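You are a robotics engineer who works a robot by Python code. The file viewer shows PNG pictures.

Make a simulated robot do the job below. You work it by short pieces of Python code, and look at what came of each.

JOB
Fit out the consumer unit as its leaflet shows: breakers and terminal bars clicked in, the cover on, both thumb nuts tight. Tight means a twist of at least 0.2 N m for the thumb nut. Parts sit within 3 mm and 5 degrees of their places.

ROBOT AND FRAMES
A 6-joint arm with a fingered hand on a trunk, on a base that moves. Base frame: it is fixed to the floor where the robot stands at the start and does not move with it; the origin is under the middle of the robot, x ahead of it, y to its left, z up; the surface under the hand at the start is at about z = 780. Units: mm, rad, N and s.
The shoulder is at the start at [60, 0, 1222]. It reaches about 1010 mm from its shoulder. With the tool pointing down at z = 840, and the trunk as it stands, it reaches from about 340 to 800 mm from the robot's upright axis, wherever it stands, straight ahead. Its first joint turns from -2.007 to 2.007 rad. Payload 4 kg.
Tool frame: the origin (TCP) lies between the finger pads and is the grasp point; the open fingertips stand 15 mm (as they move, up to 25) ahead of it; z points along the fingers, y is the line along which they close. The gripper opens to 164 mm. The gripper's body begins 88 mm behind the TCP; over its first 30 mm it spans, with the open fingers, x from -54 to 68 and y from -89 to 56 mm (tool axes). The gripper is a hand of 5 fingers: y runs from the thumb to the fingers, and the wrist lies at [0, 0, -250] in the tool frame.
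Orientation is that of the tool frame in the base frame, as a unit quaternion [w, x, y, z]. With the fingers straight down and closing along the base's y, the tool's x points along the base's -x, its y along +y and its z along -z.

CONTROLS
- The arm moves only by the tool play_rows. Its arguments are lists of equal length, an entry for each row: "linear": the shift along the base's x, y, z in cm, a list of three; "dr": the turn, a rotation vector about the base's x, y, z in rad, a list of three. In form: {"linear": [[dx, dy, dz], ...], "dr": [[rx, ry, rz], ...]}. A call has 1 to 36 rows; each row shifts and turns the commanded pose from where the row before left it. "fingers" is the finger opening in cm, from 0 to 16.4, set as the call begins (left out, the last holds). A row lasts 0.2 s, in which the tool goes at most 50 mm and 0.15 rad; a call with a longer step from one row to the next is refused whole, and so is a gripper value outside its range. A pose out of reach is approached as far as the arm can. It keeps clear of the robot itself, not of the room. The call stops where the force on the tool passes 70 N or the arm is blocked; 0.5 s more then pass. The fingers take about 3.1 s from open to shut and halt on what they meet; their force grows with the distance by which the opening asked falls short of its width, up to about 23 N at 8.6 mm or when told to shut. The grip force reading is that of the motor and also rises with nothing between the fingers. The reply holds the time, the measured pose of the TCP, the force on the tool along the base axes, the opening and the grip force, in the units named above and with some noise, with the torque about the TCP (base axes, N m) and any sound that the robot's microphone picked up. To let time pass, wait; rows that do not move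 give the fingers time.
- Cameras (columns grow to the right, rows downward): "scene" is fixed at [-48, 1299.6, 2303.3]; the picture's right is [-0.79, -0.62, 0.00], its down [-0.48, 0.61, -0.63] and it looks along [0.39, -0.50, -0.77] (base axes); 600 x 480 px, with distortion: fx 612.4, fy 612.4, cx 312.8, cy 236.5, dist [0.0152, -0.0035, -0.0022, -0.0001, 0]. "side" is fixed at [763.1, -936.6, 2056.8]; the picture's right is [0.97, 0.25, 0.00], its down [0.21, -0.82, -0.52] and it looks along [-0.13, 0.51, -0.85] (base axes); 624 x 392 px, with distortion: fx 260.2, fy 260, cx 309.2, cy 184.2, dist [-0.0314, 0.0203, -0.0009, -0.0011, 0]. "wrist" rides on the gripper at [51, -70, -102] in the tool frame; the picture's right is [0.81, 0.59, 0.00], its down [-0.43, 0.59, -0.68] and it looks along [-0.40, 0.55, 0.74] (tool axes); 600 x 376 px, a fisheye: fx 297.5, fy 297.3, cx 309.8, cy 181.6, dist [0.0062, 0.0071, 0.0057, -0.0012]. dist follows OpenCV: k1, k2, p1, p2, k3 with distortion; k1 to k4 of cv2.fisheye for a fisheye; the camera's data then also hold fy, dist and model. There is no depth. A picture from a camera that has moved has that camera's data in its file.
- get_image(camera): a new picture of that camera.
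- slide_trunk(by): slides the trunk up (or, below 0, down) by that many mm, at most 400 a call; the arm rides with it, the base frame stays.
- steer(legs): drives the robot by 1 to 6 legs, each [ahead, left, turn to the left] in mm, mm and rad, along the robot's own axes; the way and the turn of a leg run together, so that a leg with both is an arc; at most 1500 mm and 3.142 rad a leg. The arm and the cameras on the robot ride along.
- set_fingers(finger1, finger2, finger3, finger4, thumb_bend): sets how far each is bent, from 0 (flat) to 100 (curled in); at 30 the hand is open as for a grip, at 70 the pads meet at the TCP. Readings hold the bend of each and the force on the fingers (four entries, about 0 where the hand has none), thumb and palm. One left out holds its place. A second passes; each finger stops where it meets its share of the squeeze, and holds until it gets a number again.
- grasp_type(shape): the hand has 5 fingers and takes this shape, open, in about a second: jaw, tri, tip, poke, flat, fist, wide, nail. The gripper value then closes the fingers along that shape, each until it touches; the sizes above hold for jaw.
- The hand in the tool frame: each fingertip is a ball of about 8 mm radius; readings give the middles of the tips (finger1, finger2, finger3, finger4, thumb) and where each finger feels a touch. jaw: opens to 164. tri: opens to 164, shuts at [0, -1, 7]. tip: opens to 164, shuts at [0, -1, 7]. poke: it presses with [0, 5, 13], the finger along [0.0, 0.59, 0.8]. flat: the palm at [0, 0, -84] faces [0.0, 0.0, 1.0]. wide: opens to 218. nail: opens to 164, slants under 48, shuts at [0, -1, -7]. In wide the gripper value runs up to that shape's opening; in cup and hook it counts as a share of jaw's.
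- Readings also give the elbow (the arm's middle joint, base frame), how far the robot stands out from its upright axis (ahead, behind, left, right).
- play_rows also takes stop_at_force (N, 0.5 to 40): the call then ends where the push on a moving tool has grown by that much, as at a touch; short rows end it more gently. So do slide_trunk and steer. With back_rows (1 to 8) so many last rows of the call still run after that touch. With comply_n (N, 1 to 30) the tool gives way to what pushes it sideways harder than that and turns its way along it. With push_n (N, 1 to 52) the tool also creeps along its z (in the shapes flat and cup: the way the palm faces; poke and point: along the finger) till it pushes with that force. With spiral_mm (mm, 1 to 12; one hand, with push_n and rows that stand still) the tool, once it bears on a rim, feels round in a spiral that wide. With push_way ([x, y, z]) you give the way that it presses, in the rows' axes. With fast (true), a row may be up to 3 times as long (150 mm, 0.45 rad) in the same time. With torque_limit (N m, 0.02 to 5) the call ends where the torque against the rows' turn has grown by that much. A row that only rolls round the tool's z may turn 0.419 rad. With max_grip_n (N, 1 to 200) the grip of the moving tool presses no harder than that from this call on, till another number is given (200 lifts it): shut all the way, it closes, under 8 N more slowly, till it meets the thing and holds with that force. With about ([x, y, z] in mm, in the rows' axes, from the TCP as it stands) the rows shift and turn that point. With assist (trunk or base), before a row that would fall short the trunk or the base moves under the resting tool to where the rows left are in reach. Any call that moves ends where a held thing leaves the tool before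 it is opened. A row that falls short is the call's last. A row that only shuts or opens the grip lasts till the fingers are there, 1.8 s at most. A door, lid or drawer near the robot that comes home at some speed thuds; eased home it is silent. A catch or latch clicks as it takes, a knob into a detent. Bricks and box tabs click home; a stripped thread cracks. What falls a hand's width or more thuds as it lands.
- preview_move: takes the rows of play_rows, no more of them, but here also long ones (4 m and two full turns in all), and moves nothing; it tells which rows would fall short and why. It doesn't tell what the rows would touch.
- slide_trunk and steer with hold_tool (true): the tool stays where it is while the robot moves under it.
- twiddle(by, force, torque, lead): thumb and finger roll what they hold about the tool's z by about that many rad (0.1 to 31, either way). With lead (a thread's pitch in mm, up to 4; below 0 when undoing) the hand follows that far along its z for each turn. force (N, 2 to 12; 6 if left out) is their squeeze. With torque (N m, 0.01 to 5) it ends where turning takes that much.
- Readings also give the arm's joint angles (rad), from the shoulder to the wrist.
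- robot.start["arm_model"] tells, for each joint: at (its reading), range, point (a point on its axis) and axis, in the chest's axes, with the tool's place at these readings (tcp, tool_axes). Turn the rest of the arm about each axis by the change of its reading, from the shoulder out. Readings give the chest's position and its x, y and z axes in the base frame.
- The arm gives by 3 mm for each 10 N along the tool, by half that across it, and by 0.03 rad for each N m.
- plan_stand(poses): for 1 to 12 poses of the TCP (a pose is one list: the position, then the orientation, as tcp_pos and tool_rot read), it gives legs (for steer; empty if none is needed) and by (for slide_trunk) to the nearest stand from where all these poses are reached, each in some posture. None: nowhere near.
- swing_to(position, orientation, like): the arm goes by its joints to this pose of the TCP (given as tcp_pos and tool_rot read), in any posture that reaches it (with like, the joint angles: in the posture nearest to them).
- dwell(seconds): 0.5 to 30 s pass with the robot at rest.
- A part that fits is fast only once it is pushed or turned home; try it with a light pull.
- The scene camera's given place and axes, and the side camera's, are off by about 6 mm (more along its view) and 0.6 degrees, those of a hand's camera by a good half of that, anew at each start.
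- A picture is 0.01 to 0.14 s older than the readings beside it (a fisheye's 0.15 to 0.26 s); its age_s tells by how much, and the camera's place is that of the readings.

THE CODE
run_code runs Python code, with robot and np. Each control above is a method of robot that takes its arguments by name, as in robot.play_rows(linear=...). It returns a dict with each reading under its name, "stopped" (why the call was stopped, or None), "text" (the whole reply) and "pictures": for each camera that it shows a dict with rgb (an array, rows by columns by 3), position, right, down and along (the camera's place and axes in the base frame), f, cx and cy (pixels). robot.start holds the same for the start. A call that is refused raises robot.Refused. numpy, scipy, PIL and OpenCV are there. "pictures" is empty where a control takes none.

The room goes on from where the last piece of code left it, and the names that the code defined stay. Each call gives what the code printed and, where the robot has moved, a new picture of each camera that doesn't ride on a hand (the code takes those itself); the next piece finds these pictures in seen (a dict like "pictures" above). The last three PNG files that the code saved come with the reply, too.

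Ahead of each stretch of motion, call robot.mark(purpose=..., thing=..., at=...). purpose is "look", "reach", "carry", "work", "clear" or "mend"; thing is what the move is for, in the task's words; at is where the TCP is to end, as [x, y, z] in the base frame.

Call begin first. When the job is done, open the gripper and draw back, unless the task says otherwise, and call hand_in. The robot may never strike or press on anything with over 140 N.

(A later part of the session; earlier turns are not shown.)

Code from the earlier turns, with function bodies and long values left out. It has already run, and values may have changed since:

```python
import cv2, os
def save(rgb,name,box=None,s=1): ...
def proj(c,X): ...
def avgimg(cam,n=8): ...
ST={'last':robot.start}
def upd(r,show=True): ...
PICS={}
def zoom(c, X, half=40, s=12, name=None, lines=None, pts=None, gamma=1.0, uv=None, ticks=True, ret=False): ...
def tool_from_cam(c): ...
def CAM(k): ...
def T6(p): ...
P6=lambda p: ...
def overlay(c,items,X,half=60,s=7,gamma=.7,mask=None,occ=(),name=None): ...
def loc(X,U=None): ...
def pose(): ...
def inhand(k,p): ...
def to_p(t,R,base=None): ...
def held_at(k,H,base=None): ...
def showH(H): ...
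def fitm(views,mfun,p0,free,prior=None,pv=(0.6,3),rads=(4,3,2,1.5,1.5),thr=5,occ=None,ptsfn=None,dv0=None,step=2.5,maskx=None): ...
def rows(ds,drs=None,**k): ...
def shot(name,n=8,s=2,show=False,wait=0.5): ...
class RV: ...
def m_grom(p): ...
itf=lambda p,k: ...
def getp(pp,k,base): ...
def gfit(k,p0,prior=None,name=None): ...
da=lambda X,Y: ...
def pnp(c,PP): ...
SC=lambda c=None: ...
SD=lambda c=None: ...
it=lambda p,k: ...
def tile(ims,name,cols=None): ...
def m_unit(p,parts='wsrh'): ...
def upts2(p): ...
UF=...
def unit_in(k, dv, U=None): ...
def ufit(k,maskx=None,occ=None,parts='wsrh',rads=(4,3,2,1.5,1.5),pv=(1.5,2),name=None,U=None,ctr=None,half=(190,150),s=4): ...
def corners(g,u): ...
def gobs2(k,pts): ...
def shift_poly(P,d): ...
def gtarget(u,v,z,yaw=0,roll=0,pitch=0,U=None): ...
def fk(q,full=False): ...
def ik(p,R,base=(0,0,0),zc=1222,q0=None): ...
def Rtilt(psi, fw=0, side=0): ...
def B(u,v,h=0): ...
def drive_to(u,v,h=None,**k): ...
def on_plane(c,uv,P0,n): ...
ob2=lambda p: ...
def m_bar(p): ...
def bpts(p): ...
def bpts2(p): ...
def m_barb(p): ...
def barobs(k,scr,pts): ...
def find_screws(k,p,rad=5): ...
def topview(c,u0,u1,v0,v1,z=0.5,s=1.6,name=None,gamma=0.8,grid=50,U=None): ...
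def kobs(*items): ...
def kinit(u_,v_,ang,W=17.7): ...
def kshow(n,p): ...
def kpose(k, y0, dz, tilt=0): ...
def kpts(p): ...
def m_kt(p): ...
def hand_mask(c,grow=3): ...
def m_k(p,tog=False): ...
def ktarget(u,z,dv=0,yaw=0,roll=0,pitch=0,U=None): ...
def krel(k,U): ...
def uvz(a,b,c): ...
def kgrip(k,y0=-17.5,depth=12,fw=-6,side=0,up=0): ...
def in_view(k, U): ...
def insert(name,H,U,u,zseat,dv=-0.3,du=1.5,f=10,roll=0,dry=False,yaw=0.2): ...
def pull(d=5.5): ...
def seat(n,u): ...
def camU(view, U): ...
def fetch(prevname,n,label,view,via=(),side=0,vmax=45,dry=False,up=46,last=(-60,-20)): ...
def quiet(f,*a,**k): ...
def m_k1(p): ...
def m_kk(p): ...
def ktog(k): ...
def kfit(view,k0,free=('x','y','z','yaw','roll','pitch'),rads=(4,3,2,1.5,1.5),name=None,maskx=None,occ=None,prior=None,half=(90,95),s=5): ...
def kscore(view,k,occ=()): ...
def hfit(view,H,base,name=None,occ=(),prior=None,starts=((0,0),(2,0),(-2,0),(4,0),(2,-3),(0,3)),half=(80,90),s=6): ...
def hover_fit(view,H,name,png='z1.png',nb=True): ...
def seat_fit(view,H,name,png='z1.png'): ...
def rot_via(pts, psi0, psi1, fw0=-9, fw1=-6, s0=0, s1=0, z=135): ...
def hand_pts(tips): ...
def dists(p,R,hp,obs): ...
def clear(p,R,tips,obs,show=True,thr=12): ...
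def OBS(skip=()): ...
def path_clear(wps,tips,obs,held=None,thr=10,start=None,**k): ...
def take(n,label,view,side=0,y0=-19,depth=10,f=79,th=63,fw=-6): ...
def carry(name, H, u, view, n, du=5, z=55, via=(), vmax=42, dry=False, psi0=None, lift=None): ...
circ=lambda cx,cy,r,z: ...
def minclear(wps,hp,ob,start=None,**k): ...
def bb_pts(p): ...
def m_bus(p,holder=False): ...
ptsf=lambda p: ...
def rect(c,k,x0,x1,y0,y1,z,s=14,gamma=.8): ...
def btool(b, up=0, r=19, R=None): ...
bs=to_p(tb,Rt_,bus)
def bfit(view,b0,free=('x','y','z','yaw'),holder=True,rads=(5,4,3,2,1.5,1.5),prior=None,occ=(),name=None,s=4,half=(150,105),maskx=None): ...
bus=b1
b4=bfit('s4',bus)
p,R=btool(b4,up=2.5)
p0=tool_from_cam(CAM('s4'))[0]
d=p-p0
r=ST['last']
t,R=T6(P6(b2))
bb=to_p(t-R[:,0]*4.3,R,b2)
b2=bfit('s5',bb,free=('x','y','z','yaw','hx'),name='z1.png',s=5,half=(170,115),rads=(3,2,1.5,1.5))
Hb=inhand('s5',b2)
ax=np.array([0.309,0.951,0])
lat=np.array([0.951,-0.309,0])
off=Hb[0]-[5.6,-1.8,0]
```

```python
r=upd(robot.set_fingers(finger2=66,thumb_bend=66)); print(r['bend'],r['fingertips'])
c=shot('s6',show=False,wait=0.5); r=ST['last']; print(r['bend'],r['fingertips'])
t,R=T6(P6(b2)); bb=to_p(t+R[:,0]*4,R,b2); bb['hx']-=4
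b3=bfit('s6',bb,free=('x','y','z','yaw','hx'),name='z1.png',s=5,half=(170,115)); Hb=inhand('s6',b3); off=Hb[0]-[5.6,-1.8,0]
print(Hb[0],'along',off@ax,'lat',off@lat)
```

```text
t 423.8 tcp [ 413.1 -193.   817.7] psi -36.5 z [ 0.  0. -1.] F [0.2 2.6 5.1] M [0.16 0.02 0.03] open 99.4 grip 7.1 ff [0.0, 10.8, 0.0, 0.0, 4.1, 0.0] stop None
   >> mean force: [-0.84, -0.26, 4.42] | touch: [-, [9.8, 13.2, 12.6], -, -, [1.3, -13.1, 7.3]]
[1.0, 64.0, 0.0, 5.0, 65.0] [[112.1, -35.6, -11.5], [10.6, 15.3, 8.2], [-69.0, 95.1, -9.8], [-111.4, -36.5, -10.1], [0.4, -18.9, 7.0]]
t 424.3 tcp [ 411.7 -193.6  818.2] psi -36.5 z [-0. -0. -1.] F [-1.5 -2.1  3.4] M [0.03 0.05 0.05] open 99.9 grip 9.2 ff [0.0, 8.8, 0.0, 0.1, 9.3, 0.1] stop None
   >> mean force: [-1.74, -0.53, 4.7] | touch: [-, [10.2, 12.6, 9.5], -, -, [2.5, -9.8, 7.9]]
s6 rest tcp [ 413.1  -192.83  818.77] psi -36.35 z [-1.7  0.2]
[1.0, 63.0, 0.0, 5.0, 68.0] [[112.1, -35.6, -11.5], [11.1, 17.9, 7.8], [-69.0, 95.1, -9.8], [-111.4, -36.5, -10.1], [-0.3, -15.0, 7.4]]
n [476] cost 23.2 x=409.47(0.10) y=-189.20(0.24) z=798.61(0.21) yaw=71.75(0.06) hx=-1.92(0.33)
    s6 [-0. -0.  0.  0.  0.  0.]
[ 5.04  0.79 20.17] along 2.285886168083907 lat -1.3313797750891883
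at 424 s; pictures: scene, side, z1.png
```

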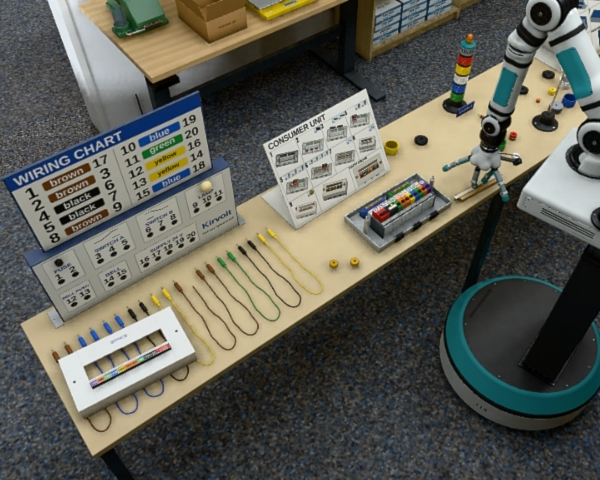

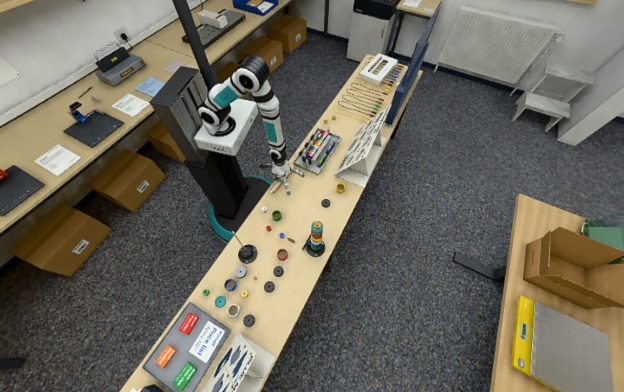

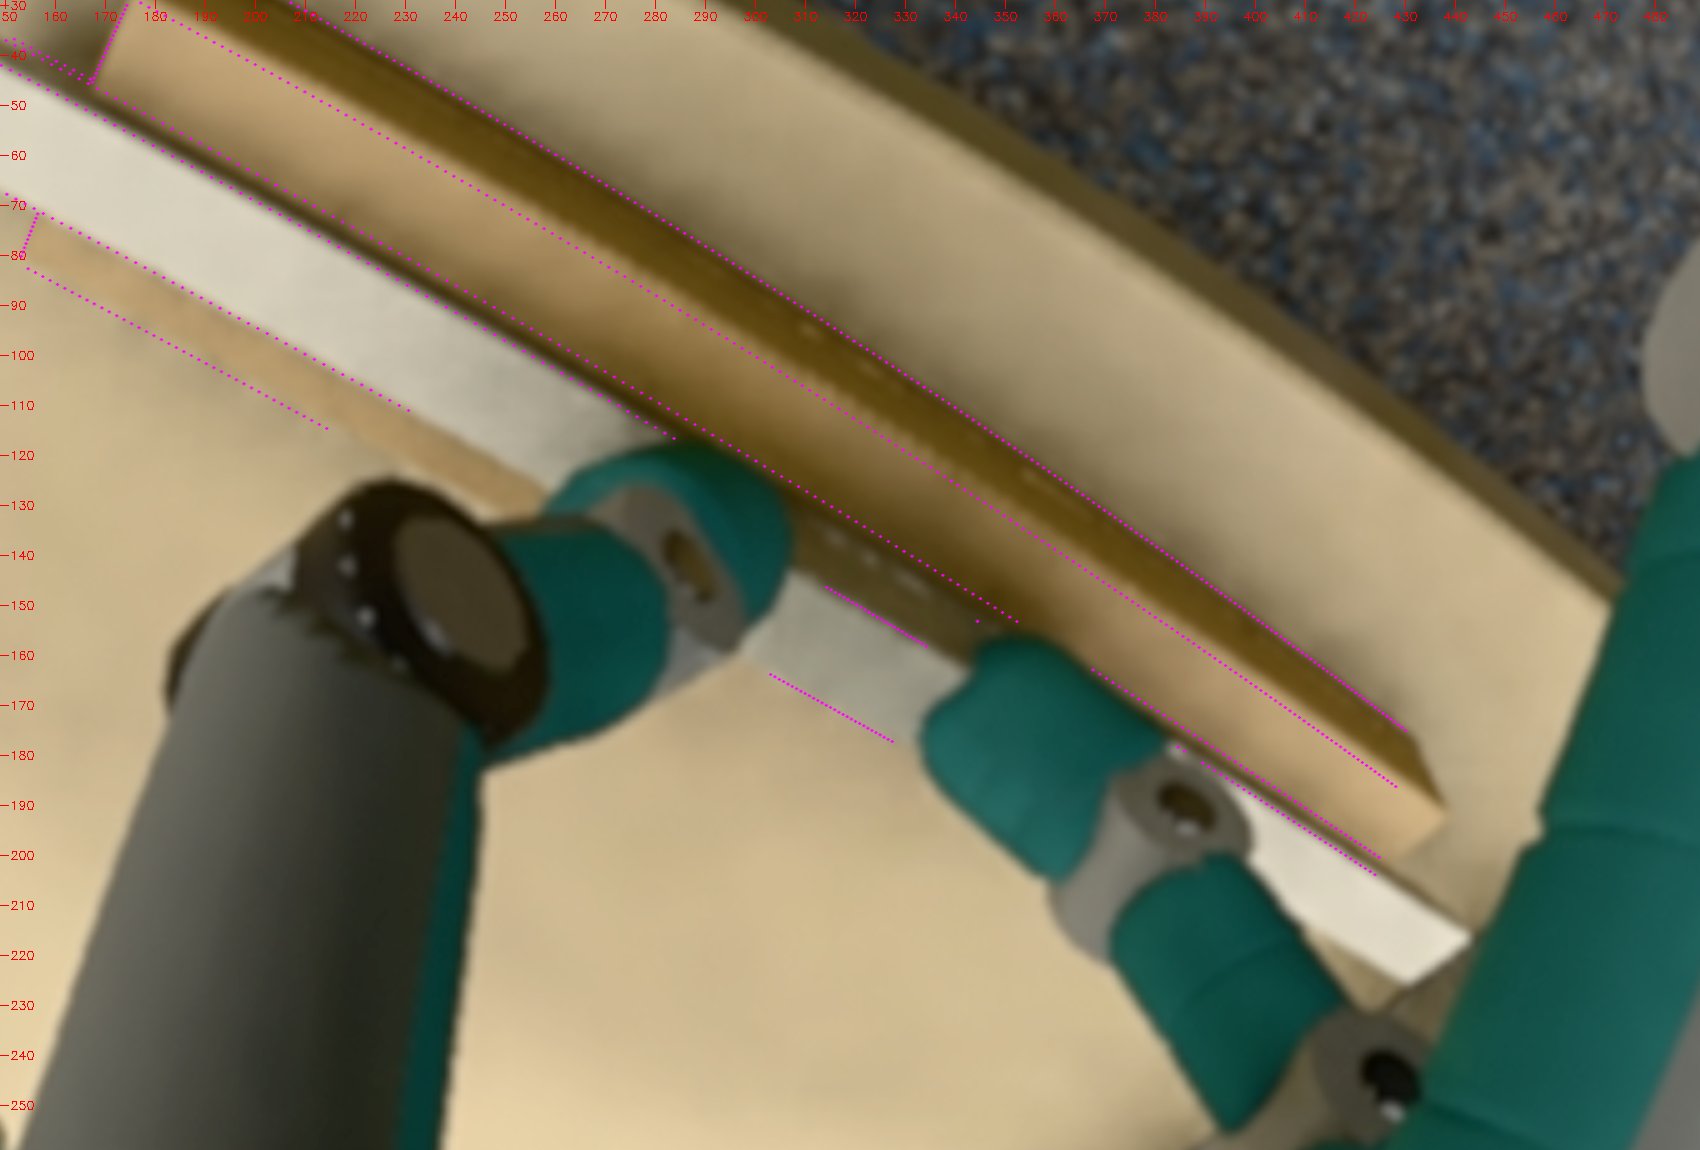

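```python
import inspect
c=avgimg('wrist',8); save(c['rgb'],'a.png',None,2)
print(Hb); showH(Hb)
```

```text
(array([ 5.04,  0.79, 20.17]), array([[ 0.31,  0.95,  0.  ],
       [ 0.95, -0.31, -0.  ],
       [-0.  ,  0.  , -1.  ]]))
in hand t [ 5.04  0.79 20.17] rot(deg) [108.1   -0.1   -0.02]
at 424 s; pictures: a.png
```

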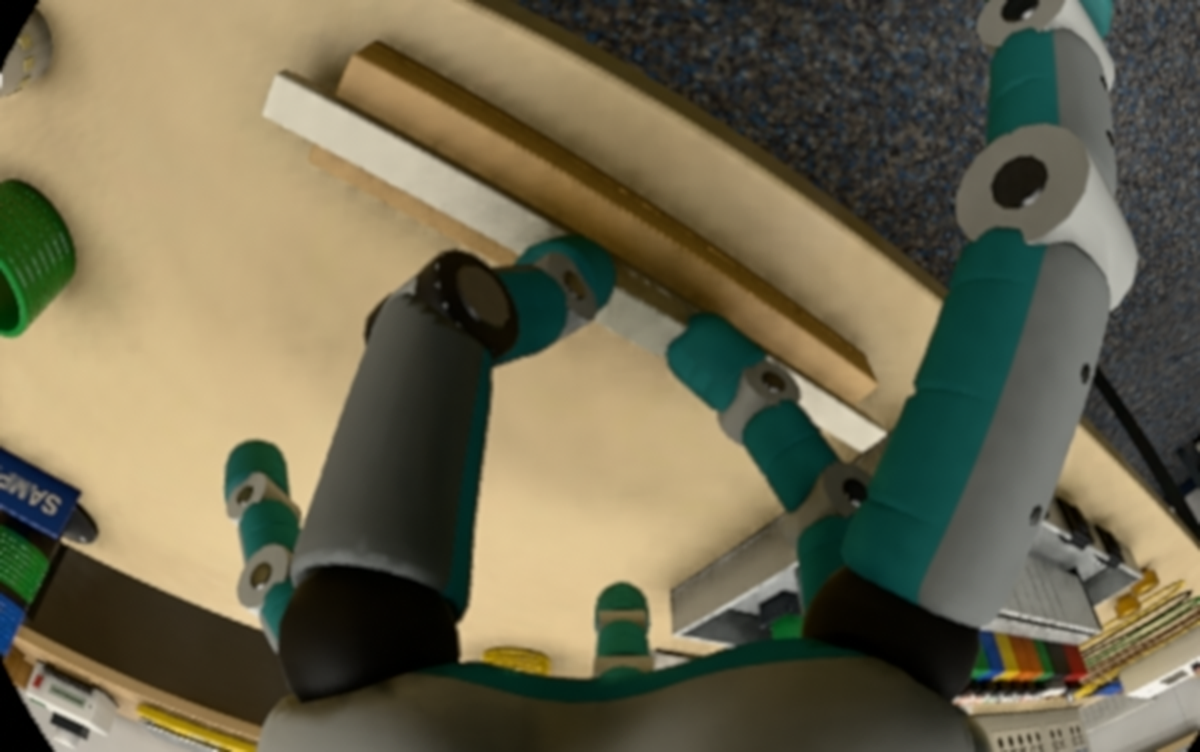

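```python
p,R=pose()
robot.mark(purpose='carry',thing='busbar',at=[float(p[0]),float(p[1]),float(p[2]+40)])
r=rows([[0,0,2],[0,0,3],[0,0,4],[0,0,5],[0,0,6],[0,0,8],[0,0,8],[0,0,4]])
c=shot('t1',show=True)
print(ST['last']['text'])
```

```text
t 426.2 tcp [ 414.4 -193.1  857.3] psi -36.5 z [-0. -0. -1.] F [ 0.5 -0.1 -1.9] M [-0.01 -0.05 -0.01] open 99.5 grip 8.8 ff [0.0, 8.7, 0.0, 0.1, 8.8, 0.0] stop None
   >> touch: [-, [9.8, 12.7, 7.8], -, -, [1.9, -9.2, 7.5]] | joints allow a turn about the tool's z of: [4.014, -1.92]
t 426.7 tcp [ 414.6 -193.2  857. ] psi -36.5 z [-0. -0. -1.] F [ 0.6 -0.3 -1.2] M [ 0.03  0.01 -0.03] open 99.5 grip 8.9 ff [0.1, 8.8, 0.0, 0.0, 8.8, 0.0] stop None
   >> mean force: [-0.25, 0.03, -0.97] | touch: [-, [10.2, 12.2, 8.3], -, -, [2.3, -10.6, 7.1]]
t1 rest tcp [ 414.12 -192.42  856.77] psi -36.50 z [-1.1 -1.6]
time_s: 426.7
tcp_pos: [414.6, -193.2, 857.0]
tool_rot: [-0.001, 0.313, 0.95, -0.001]
wrist_force: [0.6, -0.3, -1.2]
mean force: [-0.25, 0.03, -0.97]
moment: [0.03, 0.01, -0.03]
opening: 99.5
grip_force: 8.9
shape: fingers
bend: [1.0, 63.0, 0.0, 5.0, 66.0]
finger forces: [0.1, 8.8, 0.0, 0.0, 8.8, 0.0]
fingertips: [[112.1, -35.6, -11.5], [11.2, 18.3, 9.1], [-69.0, 95.1, -9.8], [-111.4, -36.5, -10.1], [-0.3, -15.0, 6.3]]
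touch: [-, [10.2, 12.2, 8.3], -, -, [2.3, -10.6, 7.1]]
joint angles: [0.12, 0.536, 0.0, 2.473, -0.007, 0.131, -1.056]
elbow: [322.4, -185.0, 1499.7]
trunk travel left (down, up): [-748.0, 242.0]
robot x, y, heading: [49.7, -158.8, -0.01]
stands out: [489.0, 349.0, 319.0, 320.0]
chest position: [51.3, -153.8, 1219.7]
chest axes: [[1.0, -0.0076, -0.0011], [0.0076, 1.0, -0.0007], [0.0011, 0.0006, 1.0]]
at 427 s; pictures: scene, side, t1.png
```

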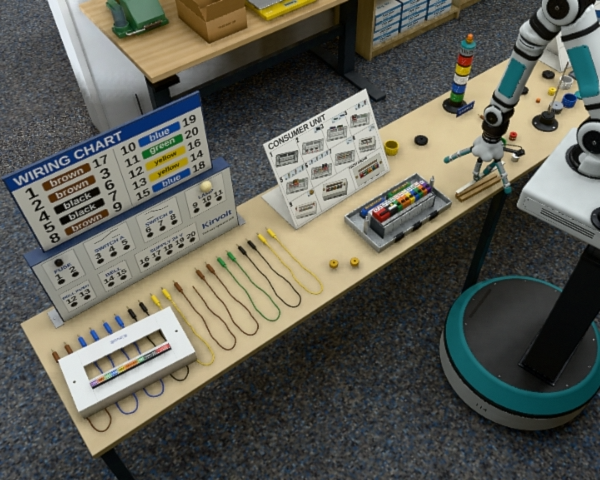

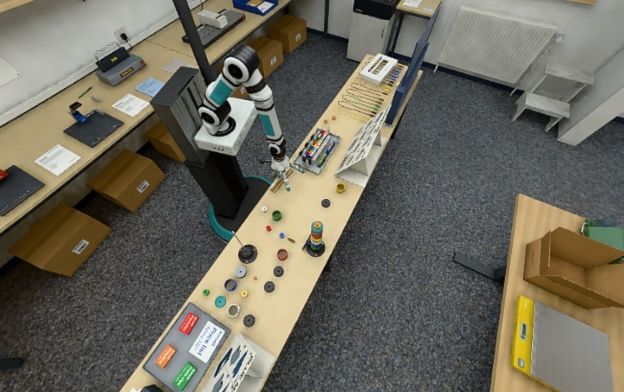

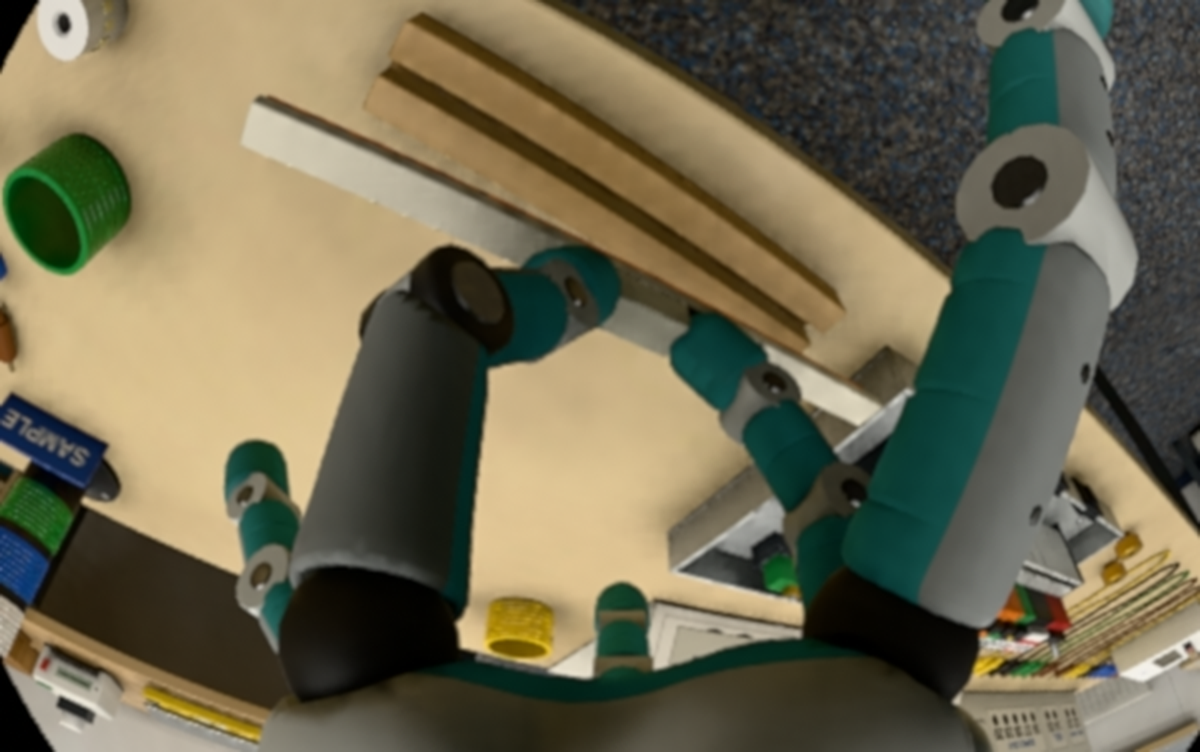

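```python
b=held_at('t1',Hb,b3)
print({k:round(float(v),2) for k,v in b.items()})
b['yaw']-=0
for init in [0,-5,5]:
    bb=dict(b); bb['yaw']+=init
    b4=bfit('t1',bb,free=('x','y','z','yaw','roll','pitch'),holder=False,rads=(10,8,5,4,3,2,1.5,1.5),prior=dict(yaw=6,z=2,roll=8,pitch=5),name='f%d.png'%init,half=(190,120),s=3)
    print({k:round(float(b4[k]),2) for k in('x','y','z','yaw','roll','pitch')}); showH(inhand('t1',b4))
```

```text
{'roll': -0.06, 'pitch': 0.09, 'x': 410.51, 'y': -188.83, 'z': 836.6, 'yaw': 71.61, 'L': 208.31, 'W': 11.61, 'H': 4.81, 'l': 23.02, 'w': 11.56, 'h': 10.04, 'Lb': 207.5, 't': 2.5, 'D': 10.27, 'hx': -1.92, 'hy': 0.06, 'hl': 176.55, 'hw': 30.52}
n [204] cost 19.0 x=409.78(0.84) y=-184.73(0.89) z=836.79(1.52) yaw=72.89(1.06) roll=6.18(1.55) pitch=4.21(1.95)
    t1 [ 0. -0. -0.  0.  0. -0.]
{'x': 409.78, 'y': -184.73, 'z': 836.79, 'yaw': 72.89, 'roll': 6.18, 'pitch': 4.21}
in hand t [ 8.06  3.65 19.97] rot(deg) [109.38   6.14   4.1 ]
n [150] cost 22.3 x=407.95(1.20) y=-189.70(1.29) z=836.37(1.65) yaw=67.78(1.10) roll=17.93(1.39) pitch=1.70(2.25)
    t1 [0. 0. 0. 0. 0. 0.]
{'x': 407.95, 'y': -189.7, 'z': 836.37, 'yaw': 67.78, 'roll': 17.93, 'pitch': 1.7}
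in hand t [ 6.58 -1.44 20.4 ] rot(deg) [104.28  17.91   1.59]
n [195] cost 4.9 x=410.55(0.68) y=-189.56(0.94) z=836.59(1.23) yaw=73.84(0.88) roll=0.50(1.23) pitch=4.74(1.50)
    t1 [-0.  0.  0.  0. -0. -0.]
{'x': 410.55, 'y': -189.56, 'z': 836.59, 'yaw': 73.84, 'roll': 0.5, 'pitch': 4.74}
in hand t [ 4.58  0.22 20.18] rot(deg) [110.33   0.46   4.64]
at 427 s; pictures: f0.png, f-5.png, f5.png
```

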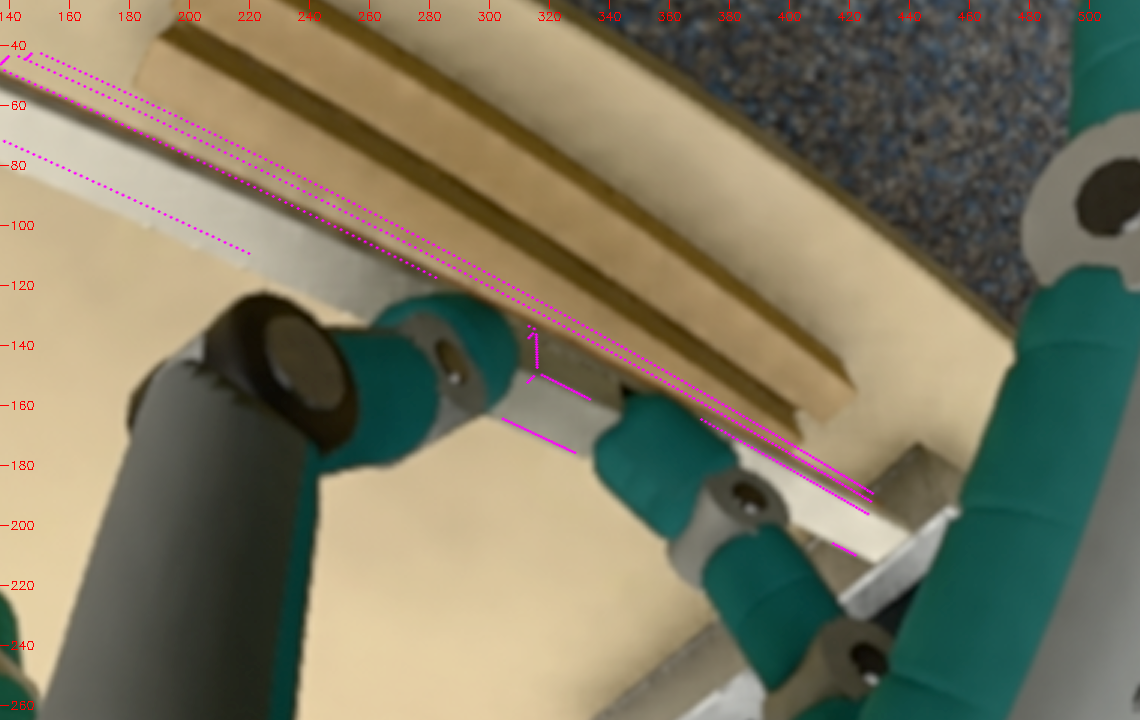

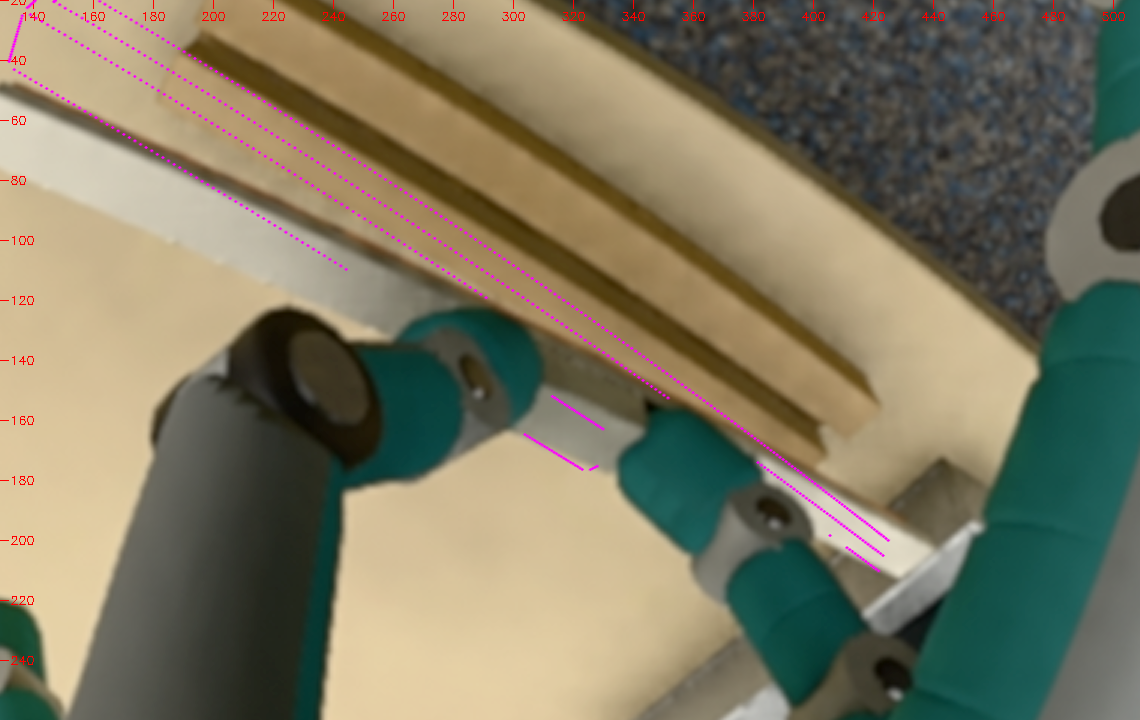

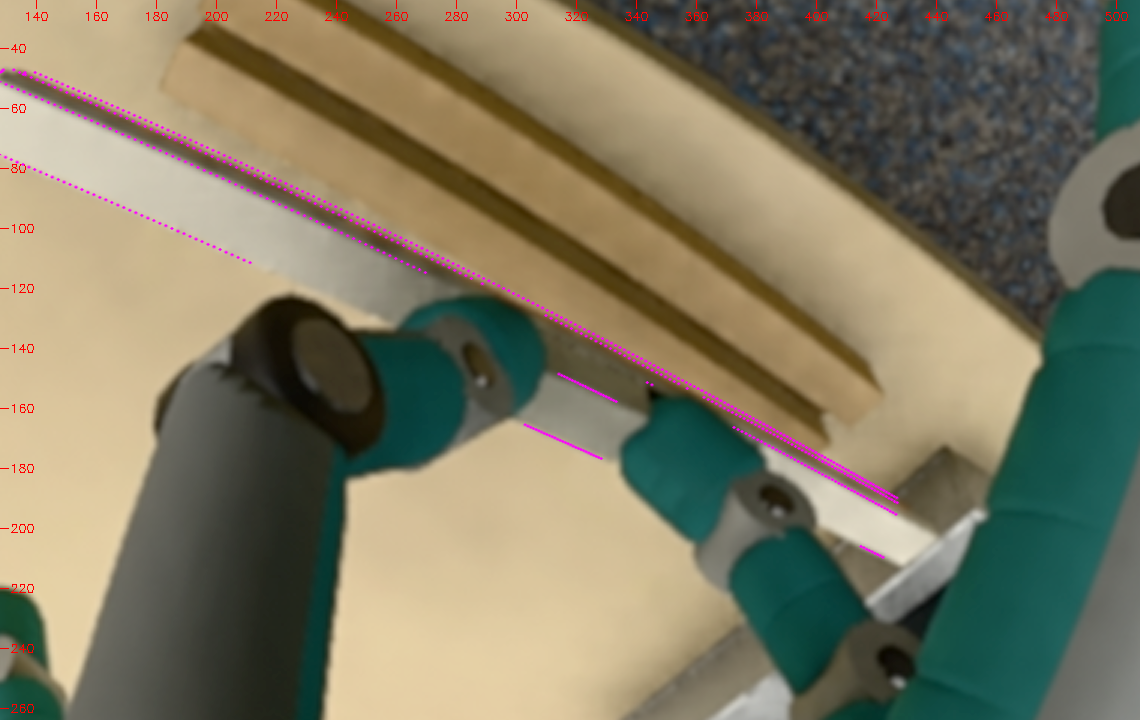

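```python
b4=bfit('t1',b4,free=('x','y','z','yaw','roll','pitch'),holder=False,rads=(3,2,1.5,1.5,1.2),prior=dict(yaw=6,z=2,roll=8,pitch=5))
H4=inhand('t1',b4); showH(H4)
c=CAM('t1')
```

```text
n [197] cost 3.6 x=410.63(0.68) y=-189.42(0.92) z=836.48(1.23) yaw=73.63(0.85) roll=0.58(1.21) pitch=5.10(1.45)
    t1 [-0. -0.  0.  0. -0. -0.]
in hand t [ 4.59  0.38 20.29] rot(deg) [110.13   0.54   5.  ]
at 427 s; pictures: none, as the robot has not moved
```

```python
t,Rb=T6(P6(b4))
ims=[]
for sx in(-1,1):
    X=t+Rb@[sx*95,0,0]
    ims.append(overlay('t1',[(m_bus(b4),P6(b4))],X,(40,30),11,.8))
    ims.append(zoom(CAM('t1'),X,(40,30),11,gamma=.8))
tile(ims,'a.png',2)
```

```text
at 427 s; pictures: a.png
```

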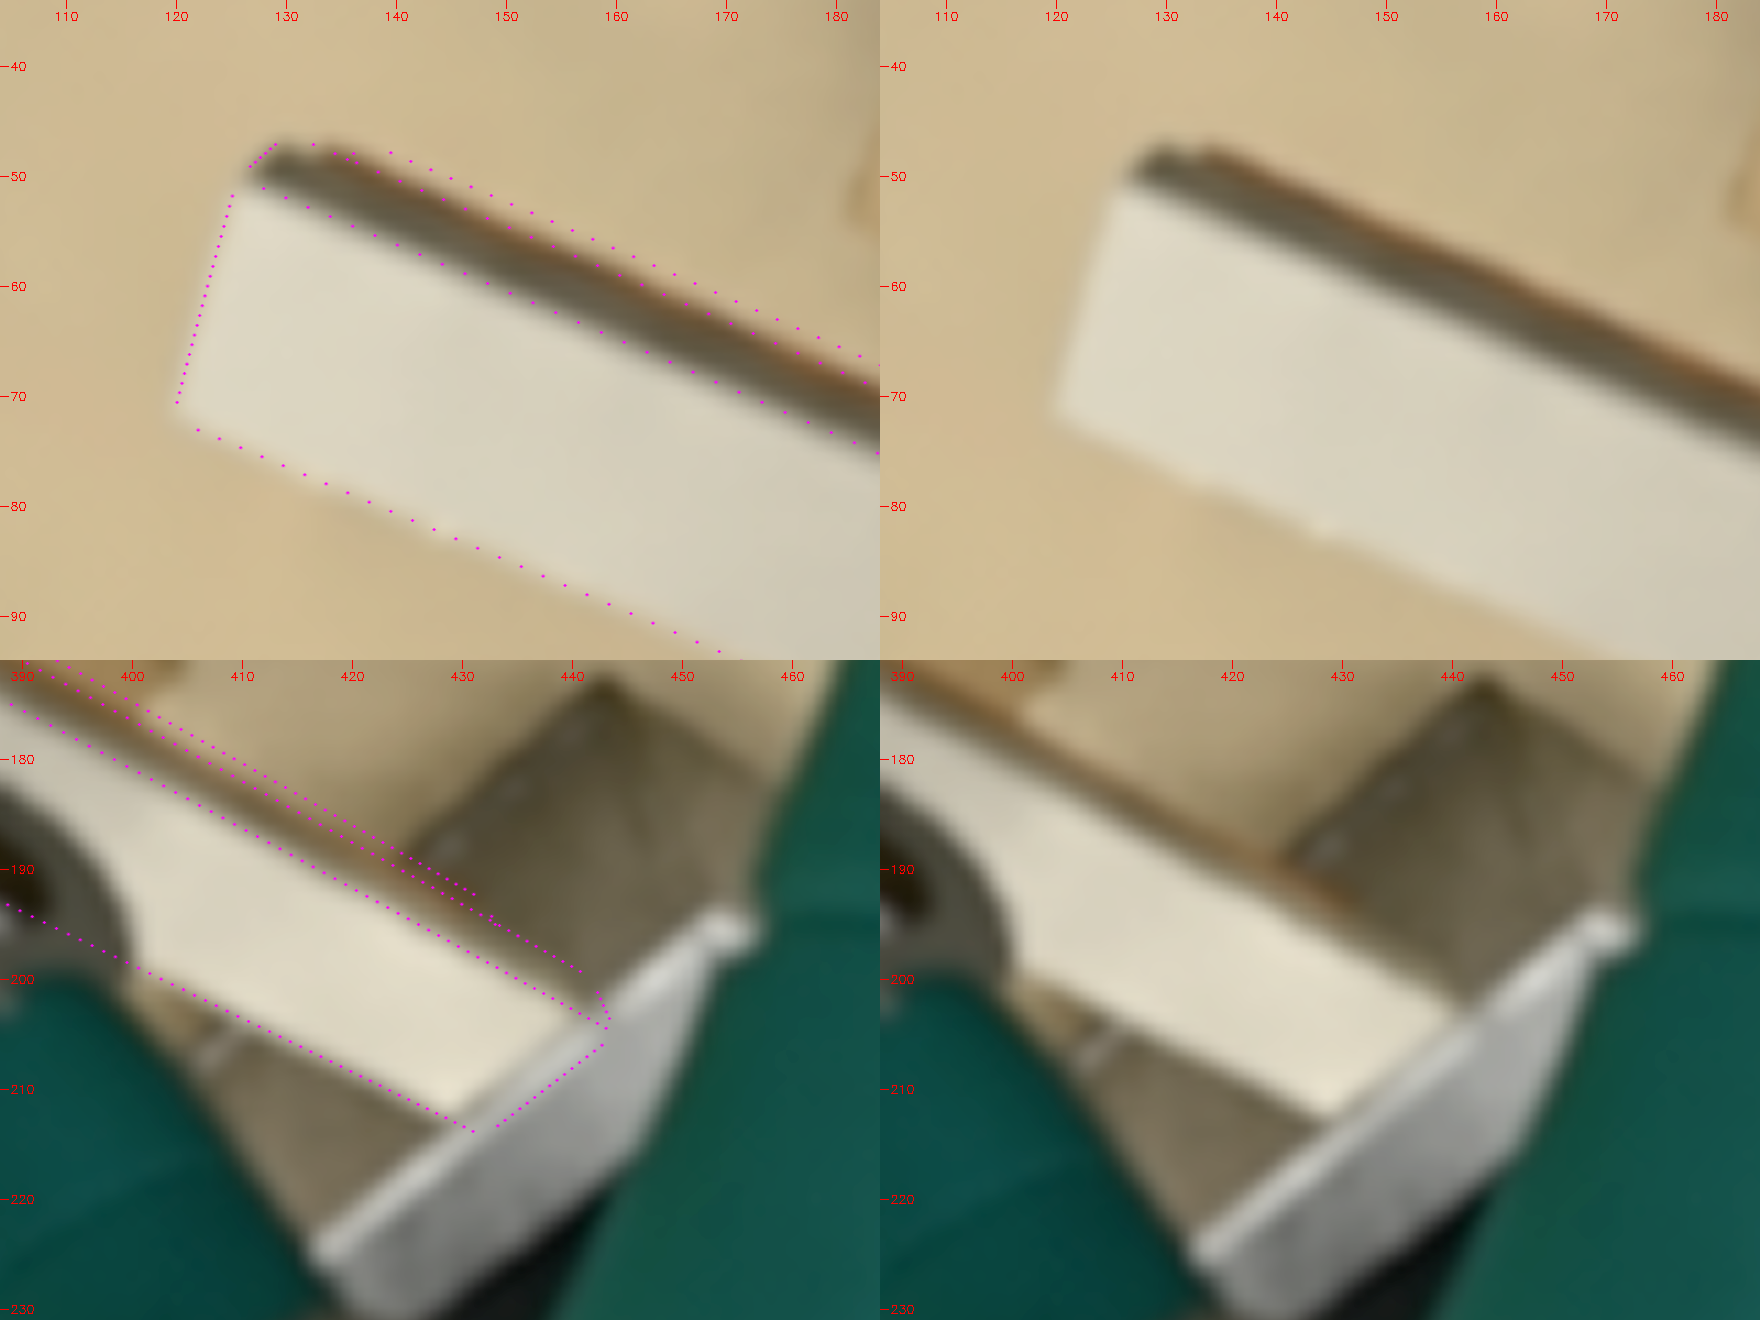

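```python
ims=[]
for k,bb in(('s6',b3),):
    t,Rb=T6(P6(bb))
    for sx in(-1,1):
        X=t+Rb@[sx*95,0,0]
        ims.append(overlay(k,[(m_bus(bb),P6(bb))],X,(40,30),11,.8))
        ims.append(zoom(CAM(k),X,(40,30),11,gamma=.8))
tile(ims,'a.png',2)
print(list(PICS)[-14:])
```

```text
['q4', 'q5', 'v1', 'v2', 'v3', 'v4', 'v5', 's1', 's2', 's3', 's4', 's5', 's6', 't1']
at 427 s; pictures: a.png
```

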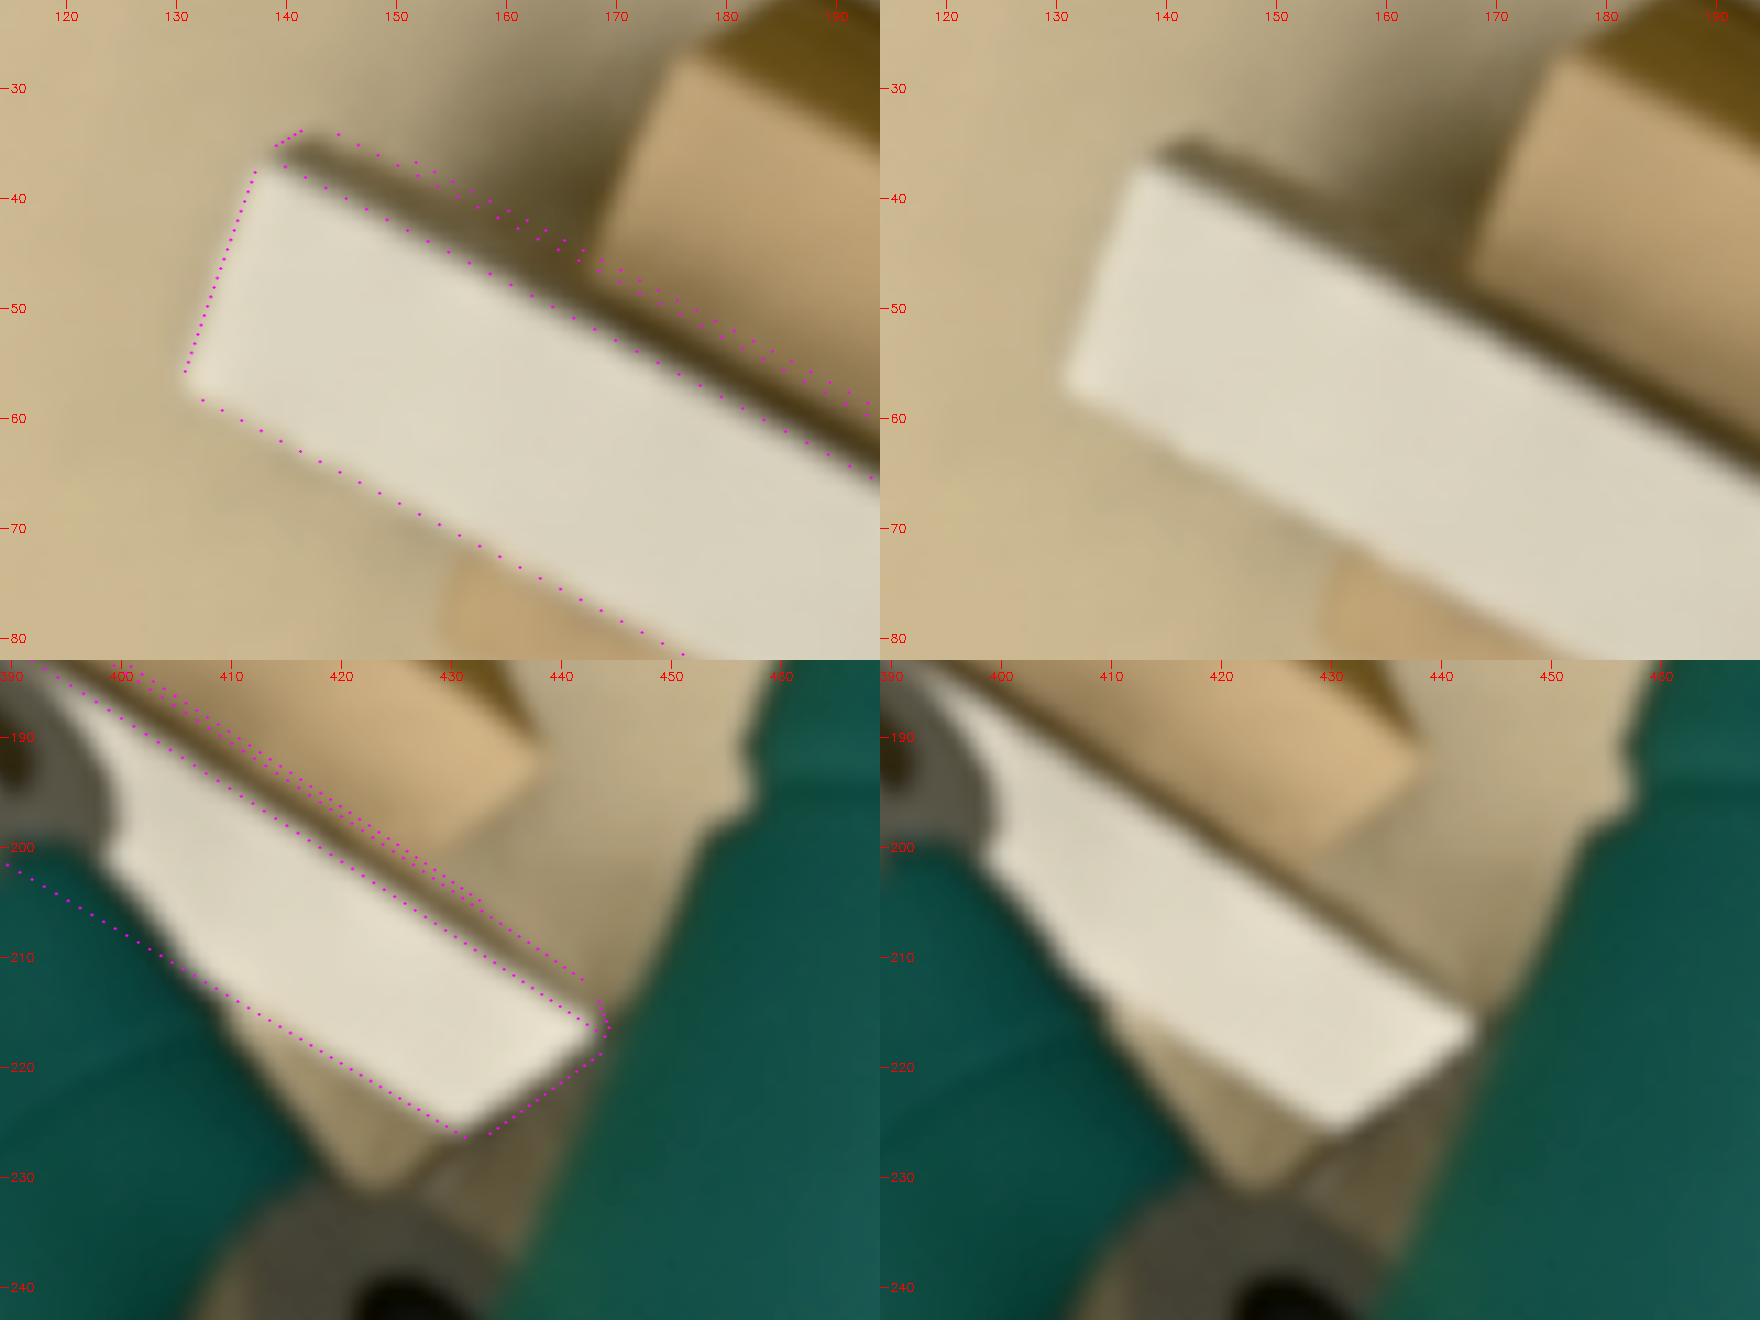

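```python
_hand_mask0=hand_mask
POLY=[[(143,300),(183,172),(178,160),(205,143),(210,126),(228,119),(248,129),(262,129),(268,118),(290,116),(305,122),(313,140),(308,160),(292,168),(272,181),(248,185),(236,310),(236,376),(130,376)],
[(332,172),(345,153),(358,153),(384,170),(386,180),(400,188),(403,205),(422,228),(440,240),(440,376),(395,376),(396,262),(388,258),(370,222),(358,216),(358,205),(333,186)],
[(420,280),(440,222),(453,195),(480,110),(476,90),(492,60),(488,0),(600,0),(600,376),(420,376)],
[(110,225),(130,217),(146,226),(152,280),(140,330),(118,295)],[(296,295),(312,289),(327,295),(327,340),(296,340)],[(130,345),(230,330),(310,335),(400,318),(480,335),(490,376),(130,376)]]
MB=np.zeros((376,600),np.uint8); [cv2.fillPoly(MB,[np.array(q,np.int32)],1) for q in POLY]; MB=cv2.dilate(MB,np.ones((3,3),np.uint8))>0
def hand_mask(c,grow=3):
    return MB.copy() if ST.get('busmask') else _hand_mask0(c,grow)
ST['busmask']=True
def m_top(p):  # spine + tab only
    return m_bus(p)[:2]
b6=dict(b3); b6['H']=4.0; b6['z']+=0.8
b6,_,_=fitm(['s6'],m_top,b6,['x','y','yaw','L','W','H','roll'],prior=dict(x=3,y=3,yaw=2,L=3,W=1,H=1,roll=0.5),pv=(.01,.01),rads=(3,2,1.5,1.2),step=1.5)
b5=dict(b4); b5.update(L=b6['L'],W=b6['W'],H=b6['H'],z=b4['z']+0.8)
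b5,_,_=fitm(['t1'],m_top,b5,['x','y','z','yaw','roll','pitch'],prior=dict(x=3,y=3,z=2,yaw=4,roll=8,pitch=5),pv=(.01,.01),rads=(4,3,2,1.5,1.2),step=1.5)
ims=[]
for k,bb in(('s6',b6),('t1',b5)):
    t,Rb=T6(P6(bb))
    for sx in(-1,0,1):
        X=t+Rb@[sx*95,0,0 if sx else 10]
        ims.append(overlay(k,[(m_bus(bb),P6(bb))],X,(30,28),10,.8,mask=MB))
tile(ims,'a.png',3); showH(inhand('s6',b6)); showH(inhand('t1',b5))
```

```text
n [389] cost 6.7 x=409.35(0.18) y=-189.89(0.35) yaw=71.79(0.05) L=207.21(0.81) W=11.65(0.15) H=3.64(0.23) roll=0.09(0.45)
    s6 [ 0.  0.  0.  0. -0.  0.]
n [420] cost 25.4 x=409.17(0.29) y=-187.42(0.72) z=840.14(0.72) yaw=72.54(0.38) roll=2.21(0.93) pitch=6.81(0.65)
    t1 [ 0. -0. -0. -0.  0.  0.]
in hand t [ 4.73  0.16 19.37] rot(deg) [108.14  -0.    -0.02]
in hand t [ 6.95  1.11 16.62] rot(deg) [109.03   2.17   6.7 ]
at 427 s; pictures: a.png
```

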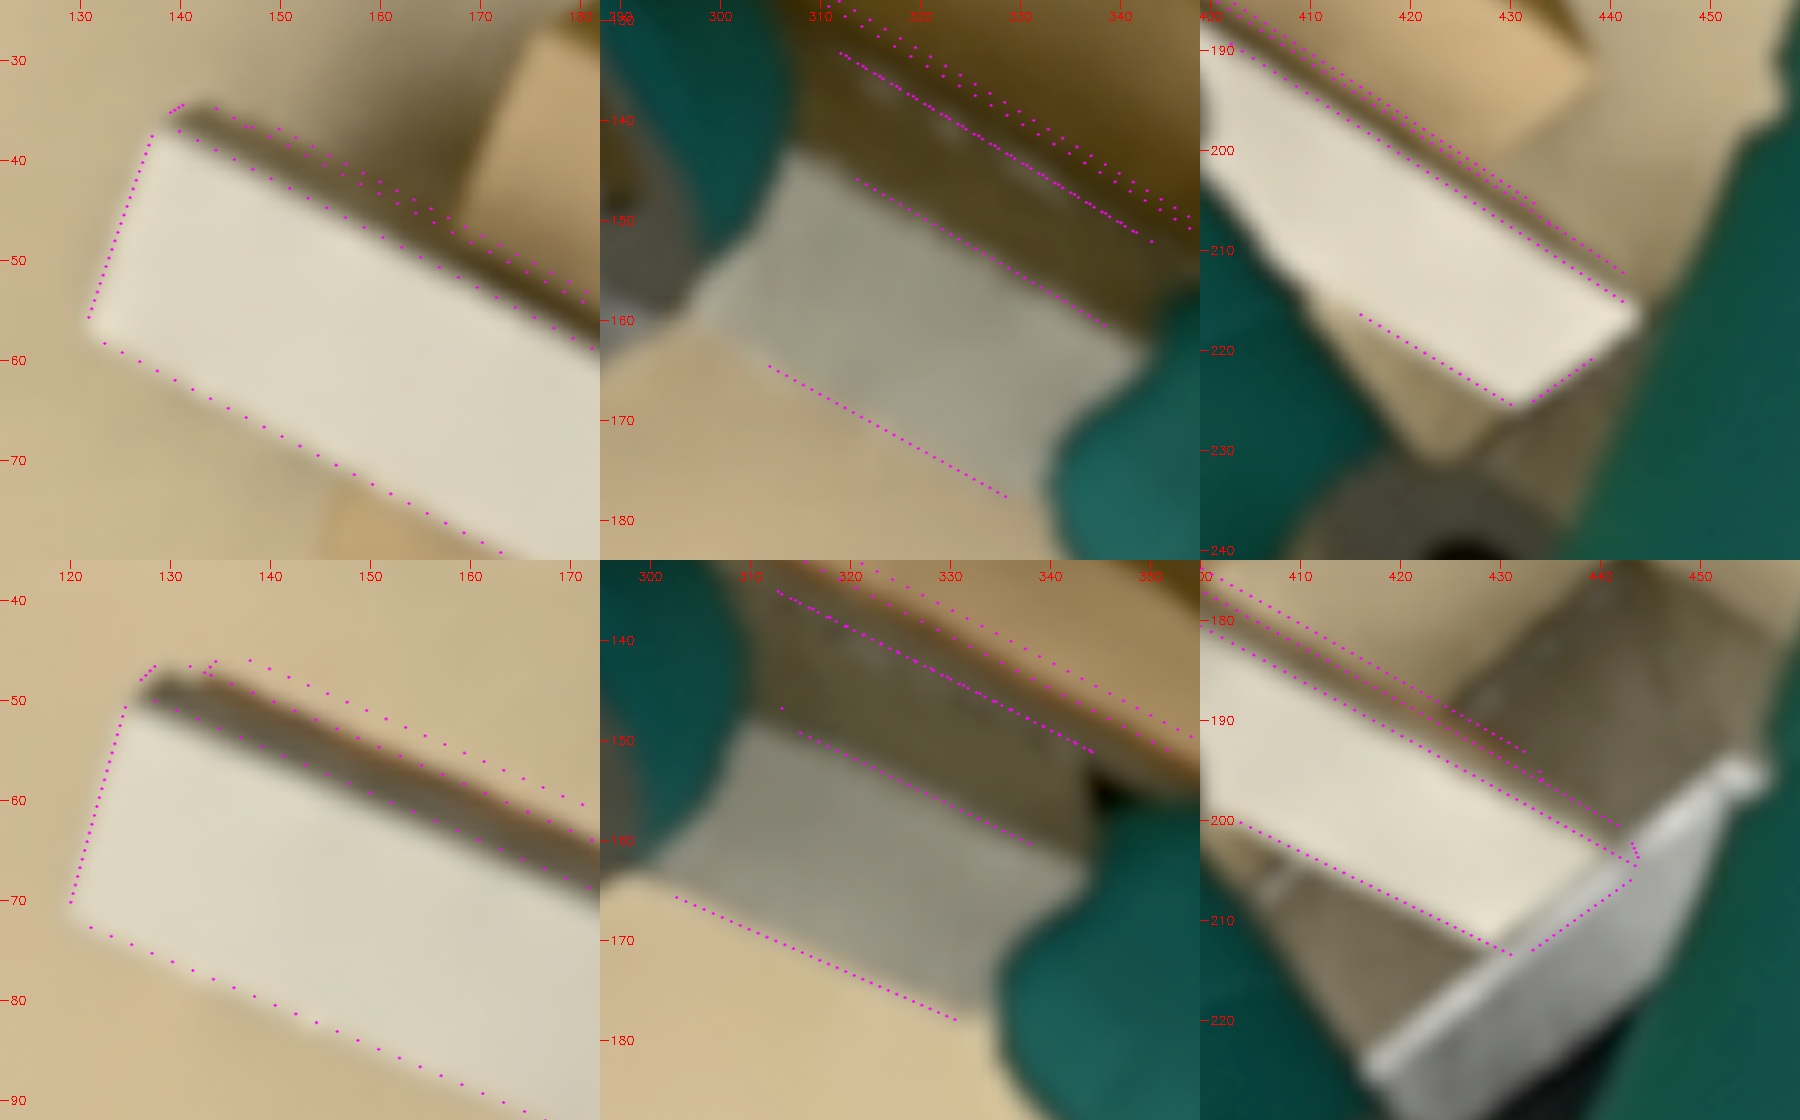

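```python
def cpts(k,nf,nb,ff,fb):
    # near-front, near-back, far-front, far-back top corners of the spine
    return lambda q:[(k,[-q['L']/2,q['W']/2*SG,q['H']],np.array(nf)),(k,[-q['L']/2,-q['W']/2*SG,q['H']],np.array(nb)),(k,[q['L']/2,q['W']/2*SG,q['H']],np.array(ff)),(k,[q['L']/2,-q['W']/2*SG,q['H']],np.array(fb))]
t,Rb=T6(P6(b6))
for sx in(-1,1):
    for sy in(1,-1): print(sx,sy,proj(CAM('s6'),t+Rb@[sx*b6['L']/2,sy*b6['W']/2,b6['H']]))
SG=1
b5=dict(b4); b5.update(L=b6['L'],W=b6['W'],H=b6['H'],z=b4['z']+1)
b5,_,_=fitm(['t1'],m_top,b5,['x','y','z','yaw','roll','pitch'],prior=dict(x=3,y=3,z=2,yaw=4,roll=8,pitch=5),pv=(.01,.01),rads=(0,1.5,1.2,1.2),step=1.5,ptsfn=cpts('t1',(125.5,50.3),(119.6,72),(440.3,203.3),(428.6,212.6)))
ims=[]
for k,bb in(('t1',b5),):
    t,Rb=T6(P6(bb))
    for sx in(-1,0,1):
        X=t+Rb@[sx*95,0,0 if sx else 10]
        ims.append(overlay(k,[(m_bus(bb),P6(bb))],X,(30,28),10,.8,mask=MB))
tile(ims,'a.png',3); showH(inhand('t1',b5))
```

```text
-1 1 [137.76  35.96]
-1 -1 [130.34  57.19]
1 1 [443.76 216.79]
1 -1 [431.02 226.  ]
n [422] cost 25.3 x=410.33(0.35) y=-188.67(0.75) z=837.87(0.73) yaw=72.54(0.39) roll=2.60(1.01) pitch=7.05(0.67)
    t1 [ 0. -0. -0. -0.  0.  0.]
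in hand t [ 5.28  0.8  18.9 ] rot(deg) [109.04   2.56   6.94]
at 427 s; pictures: a.png
```

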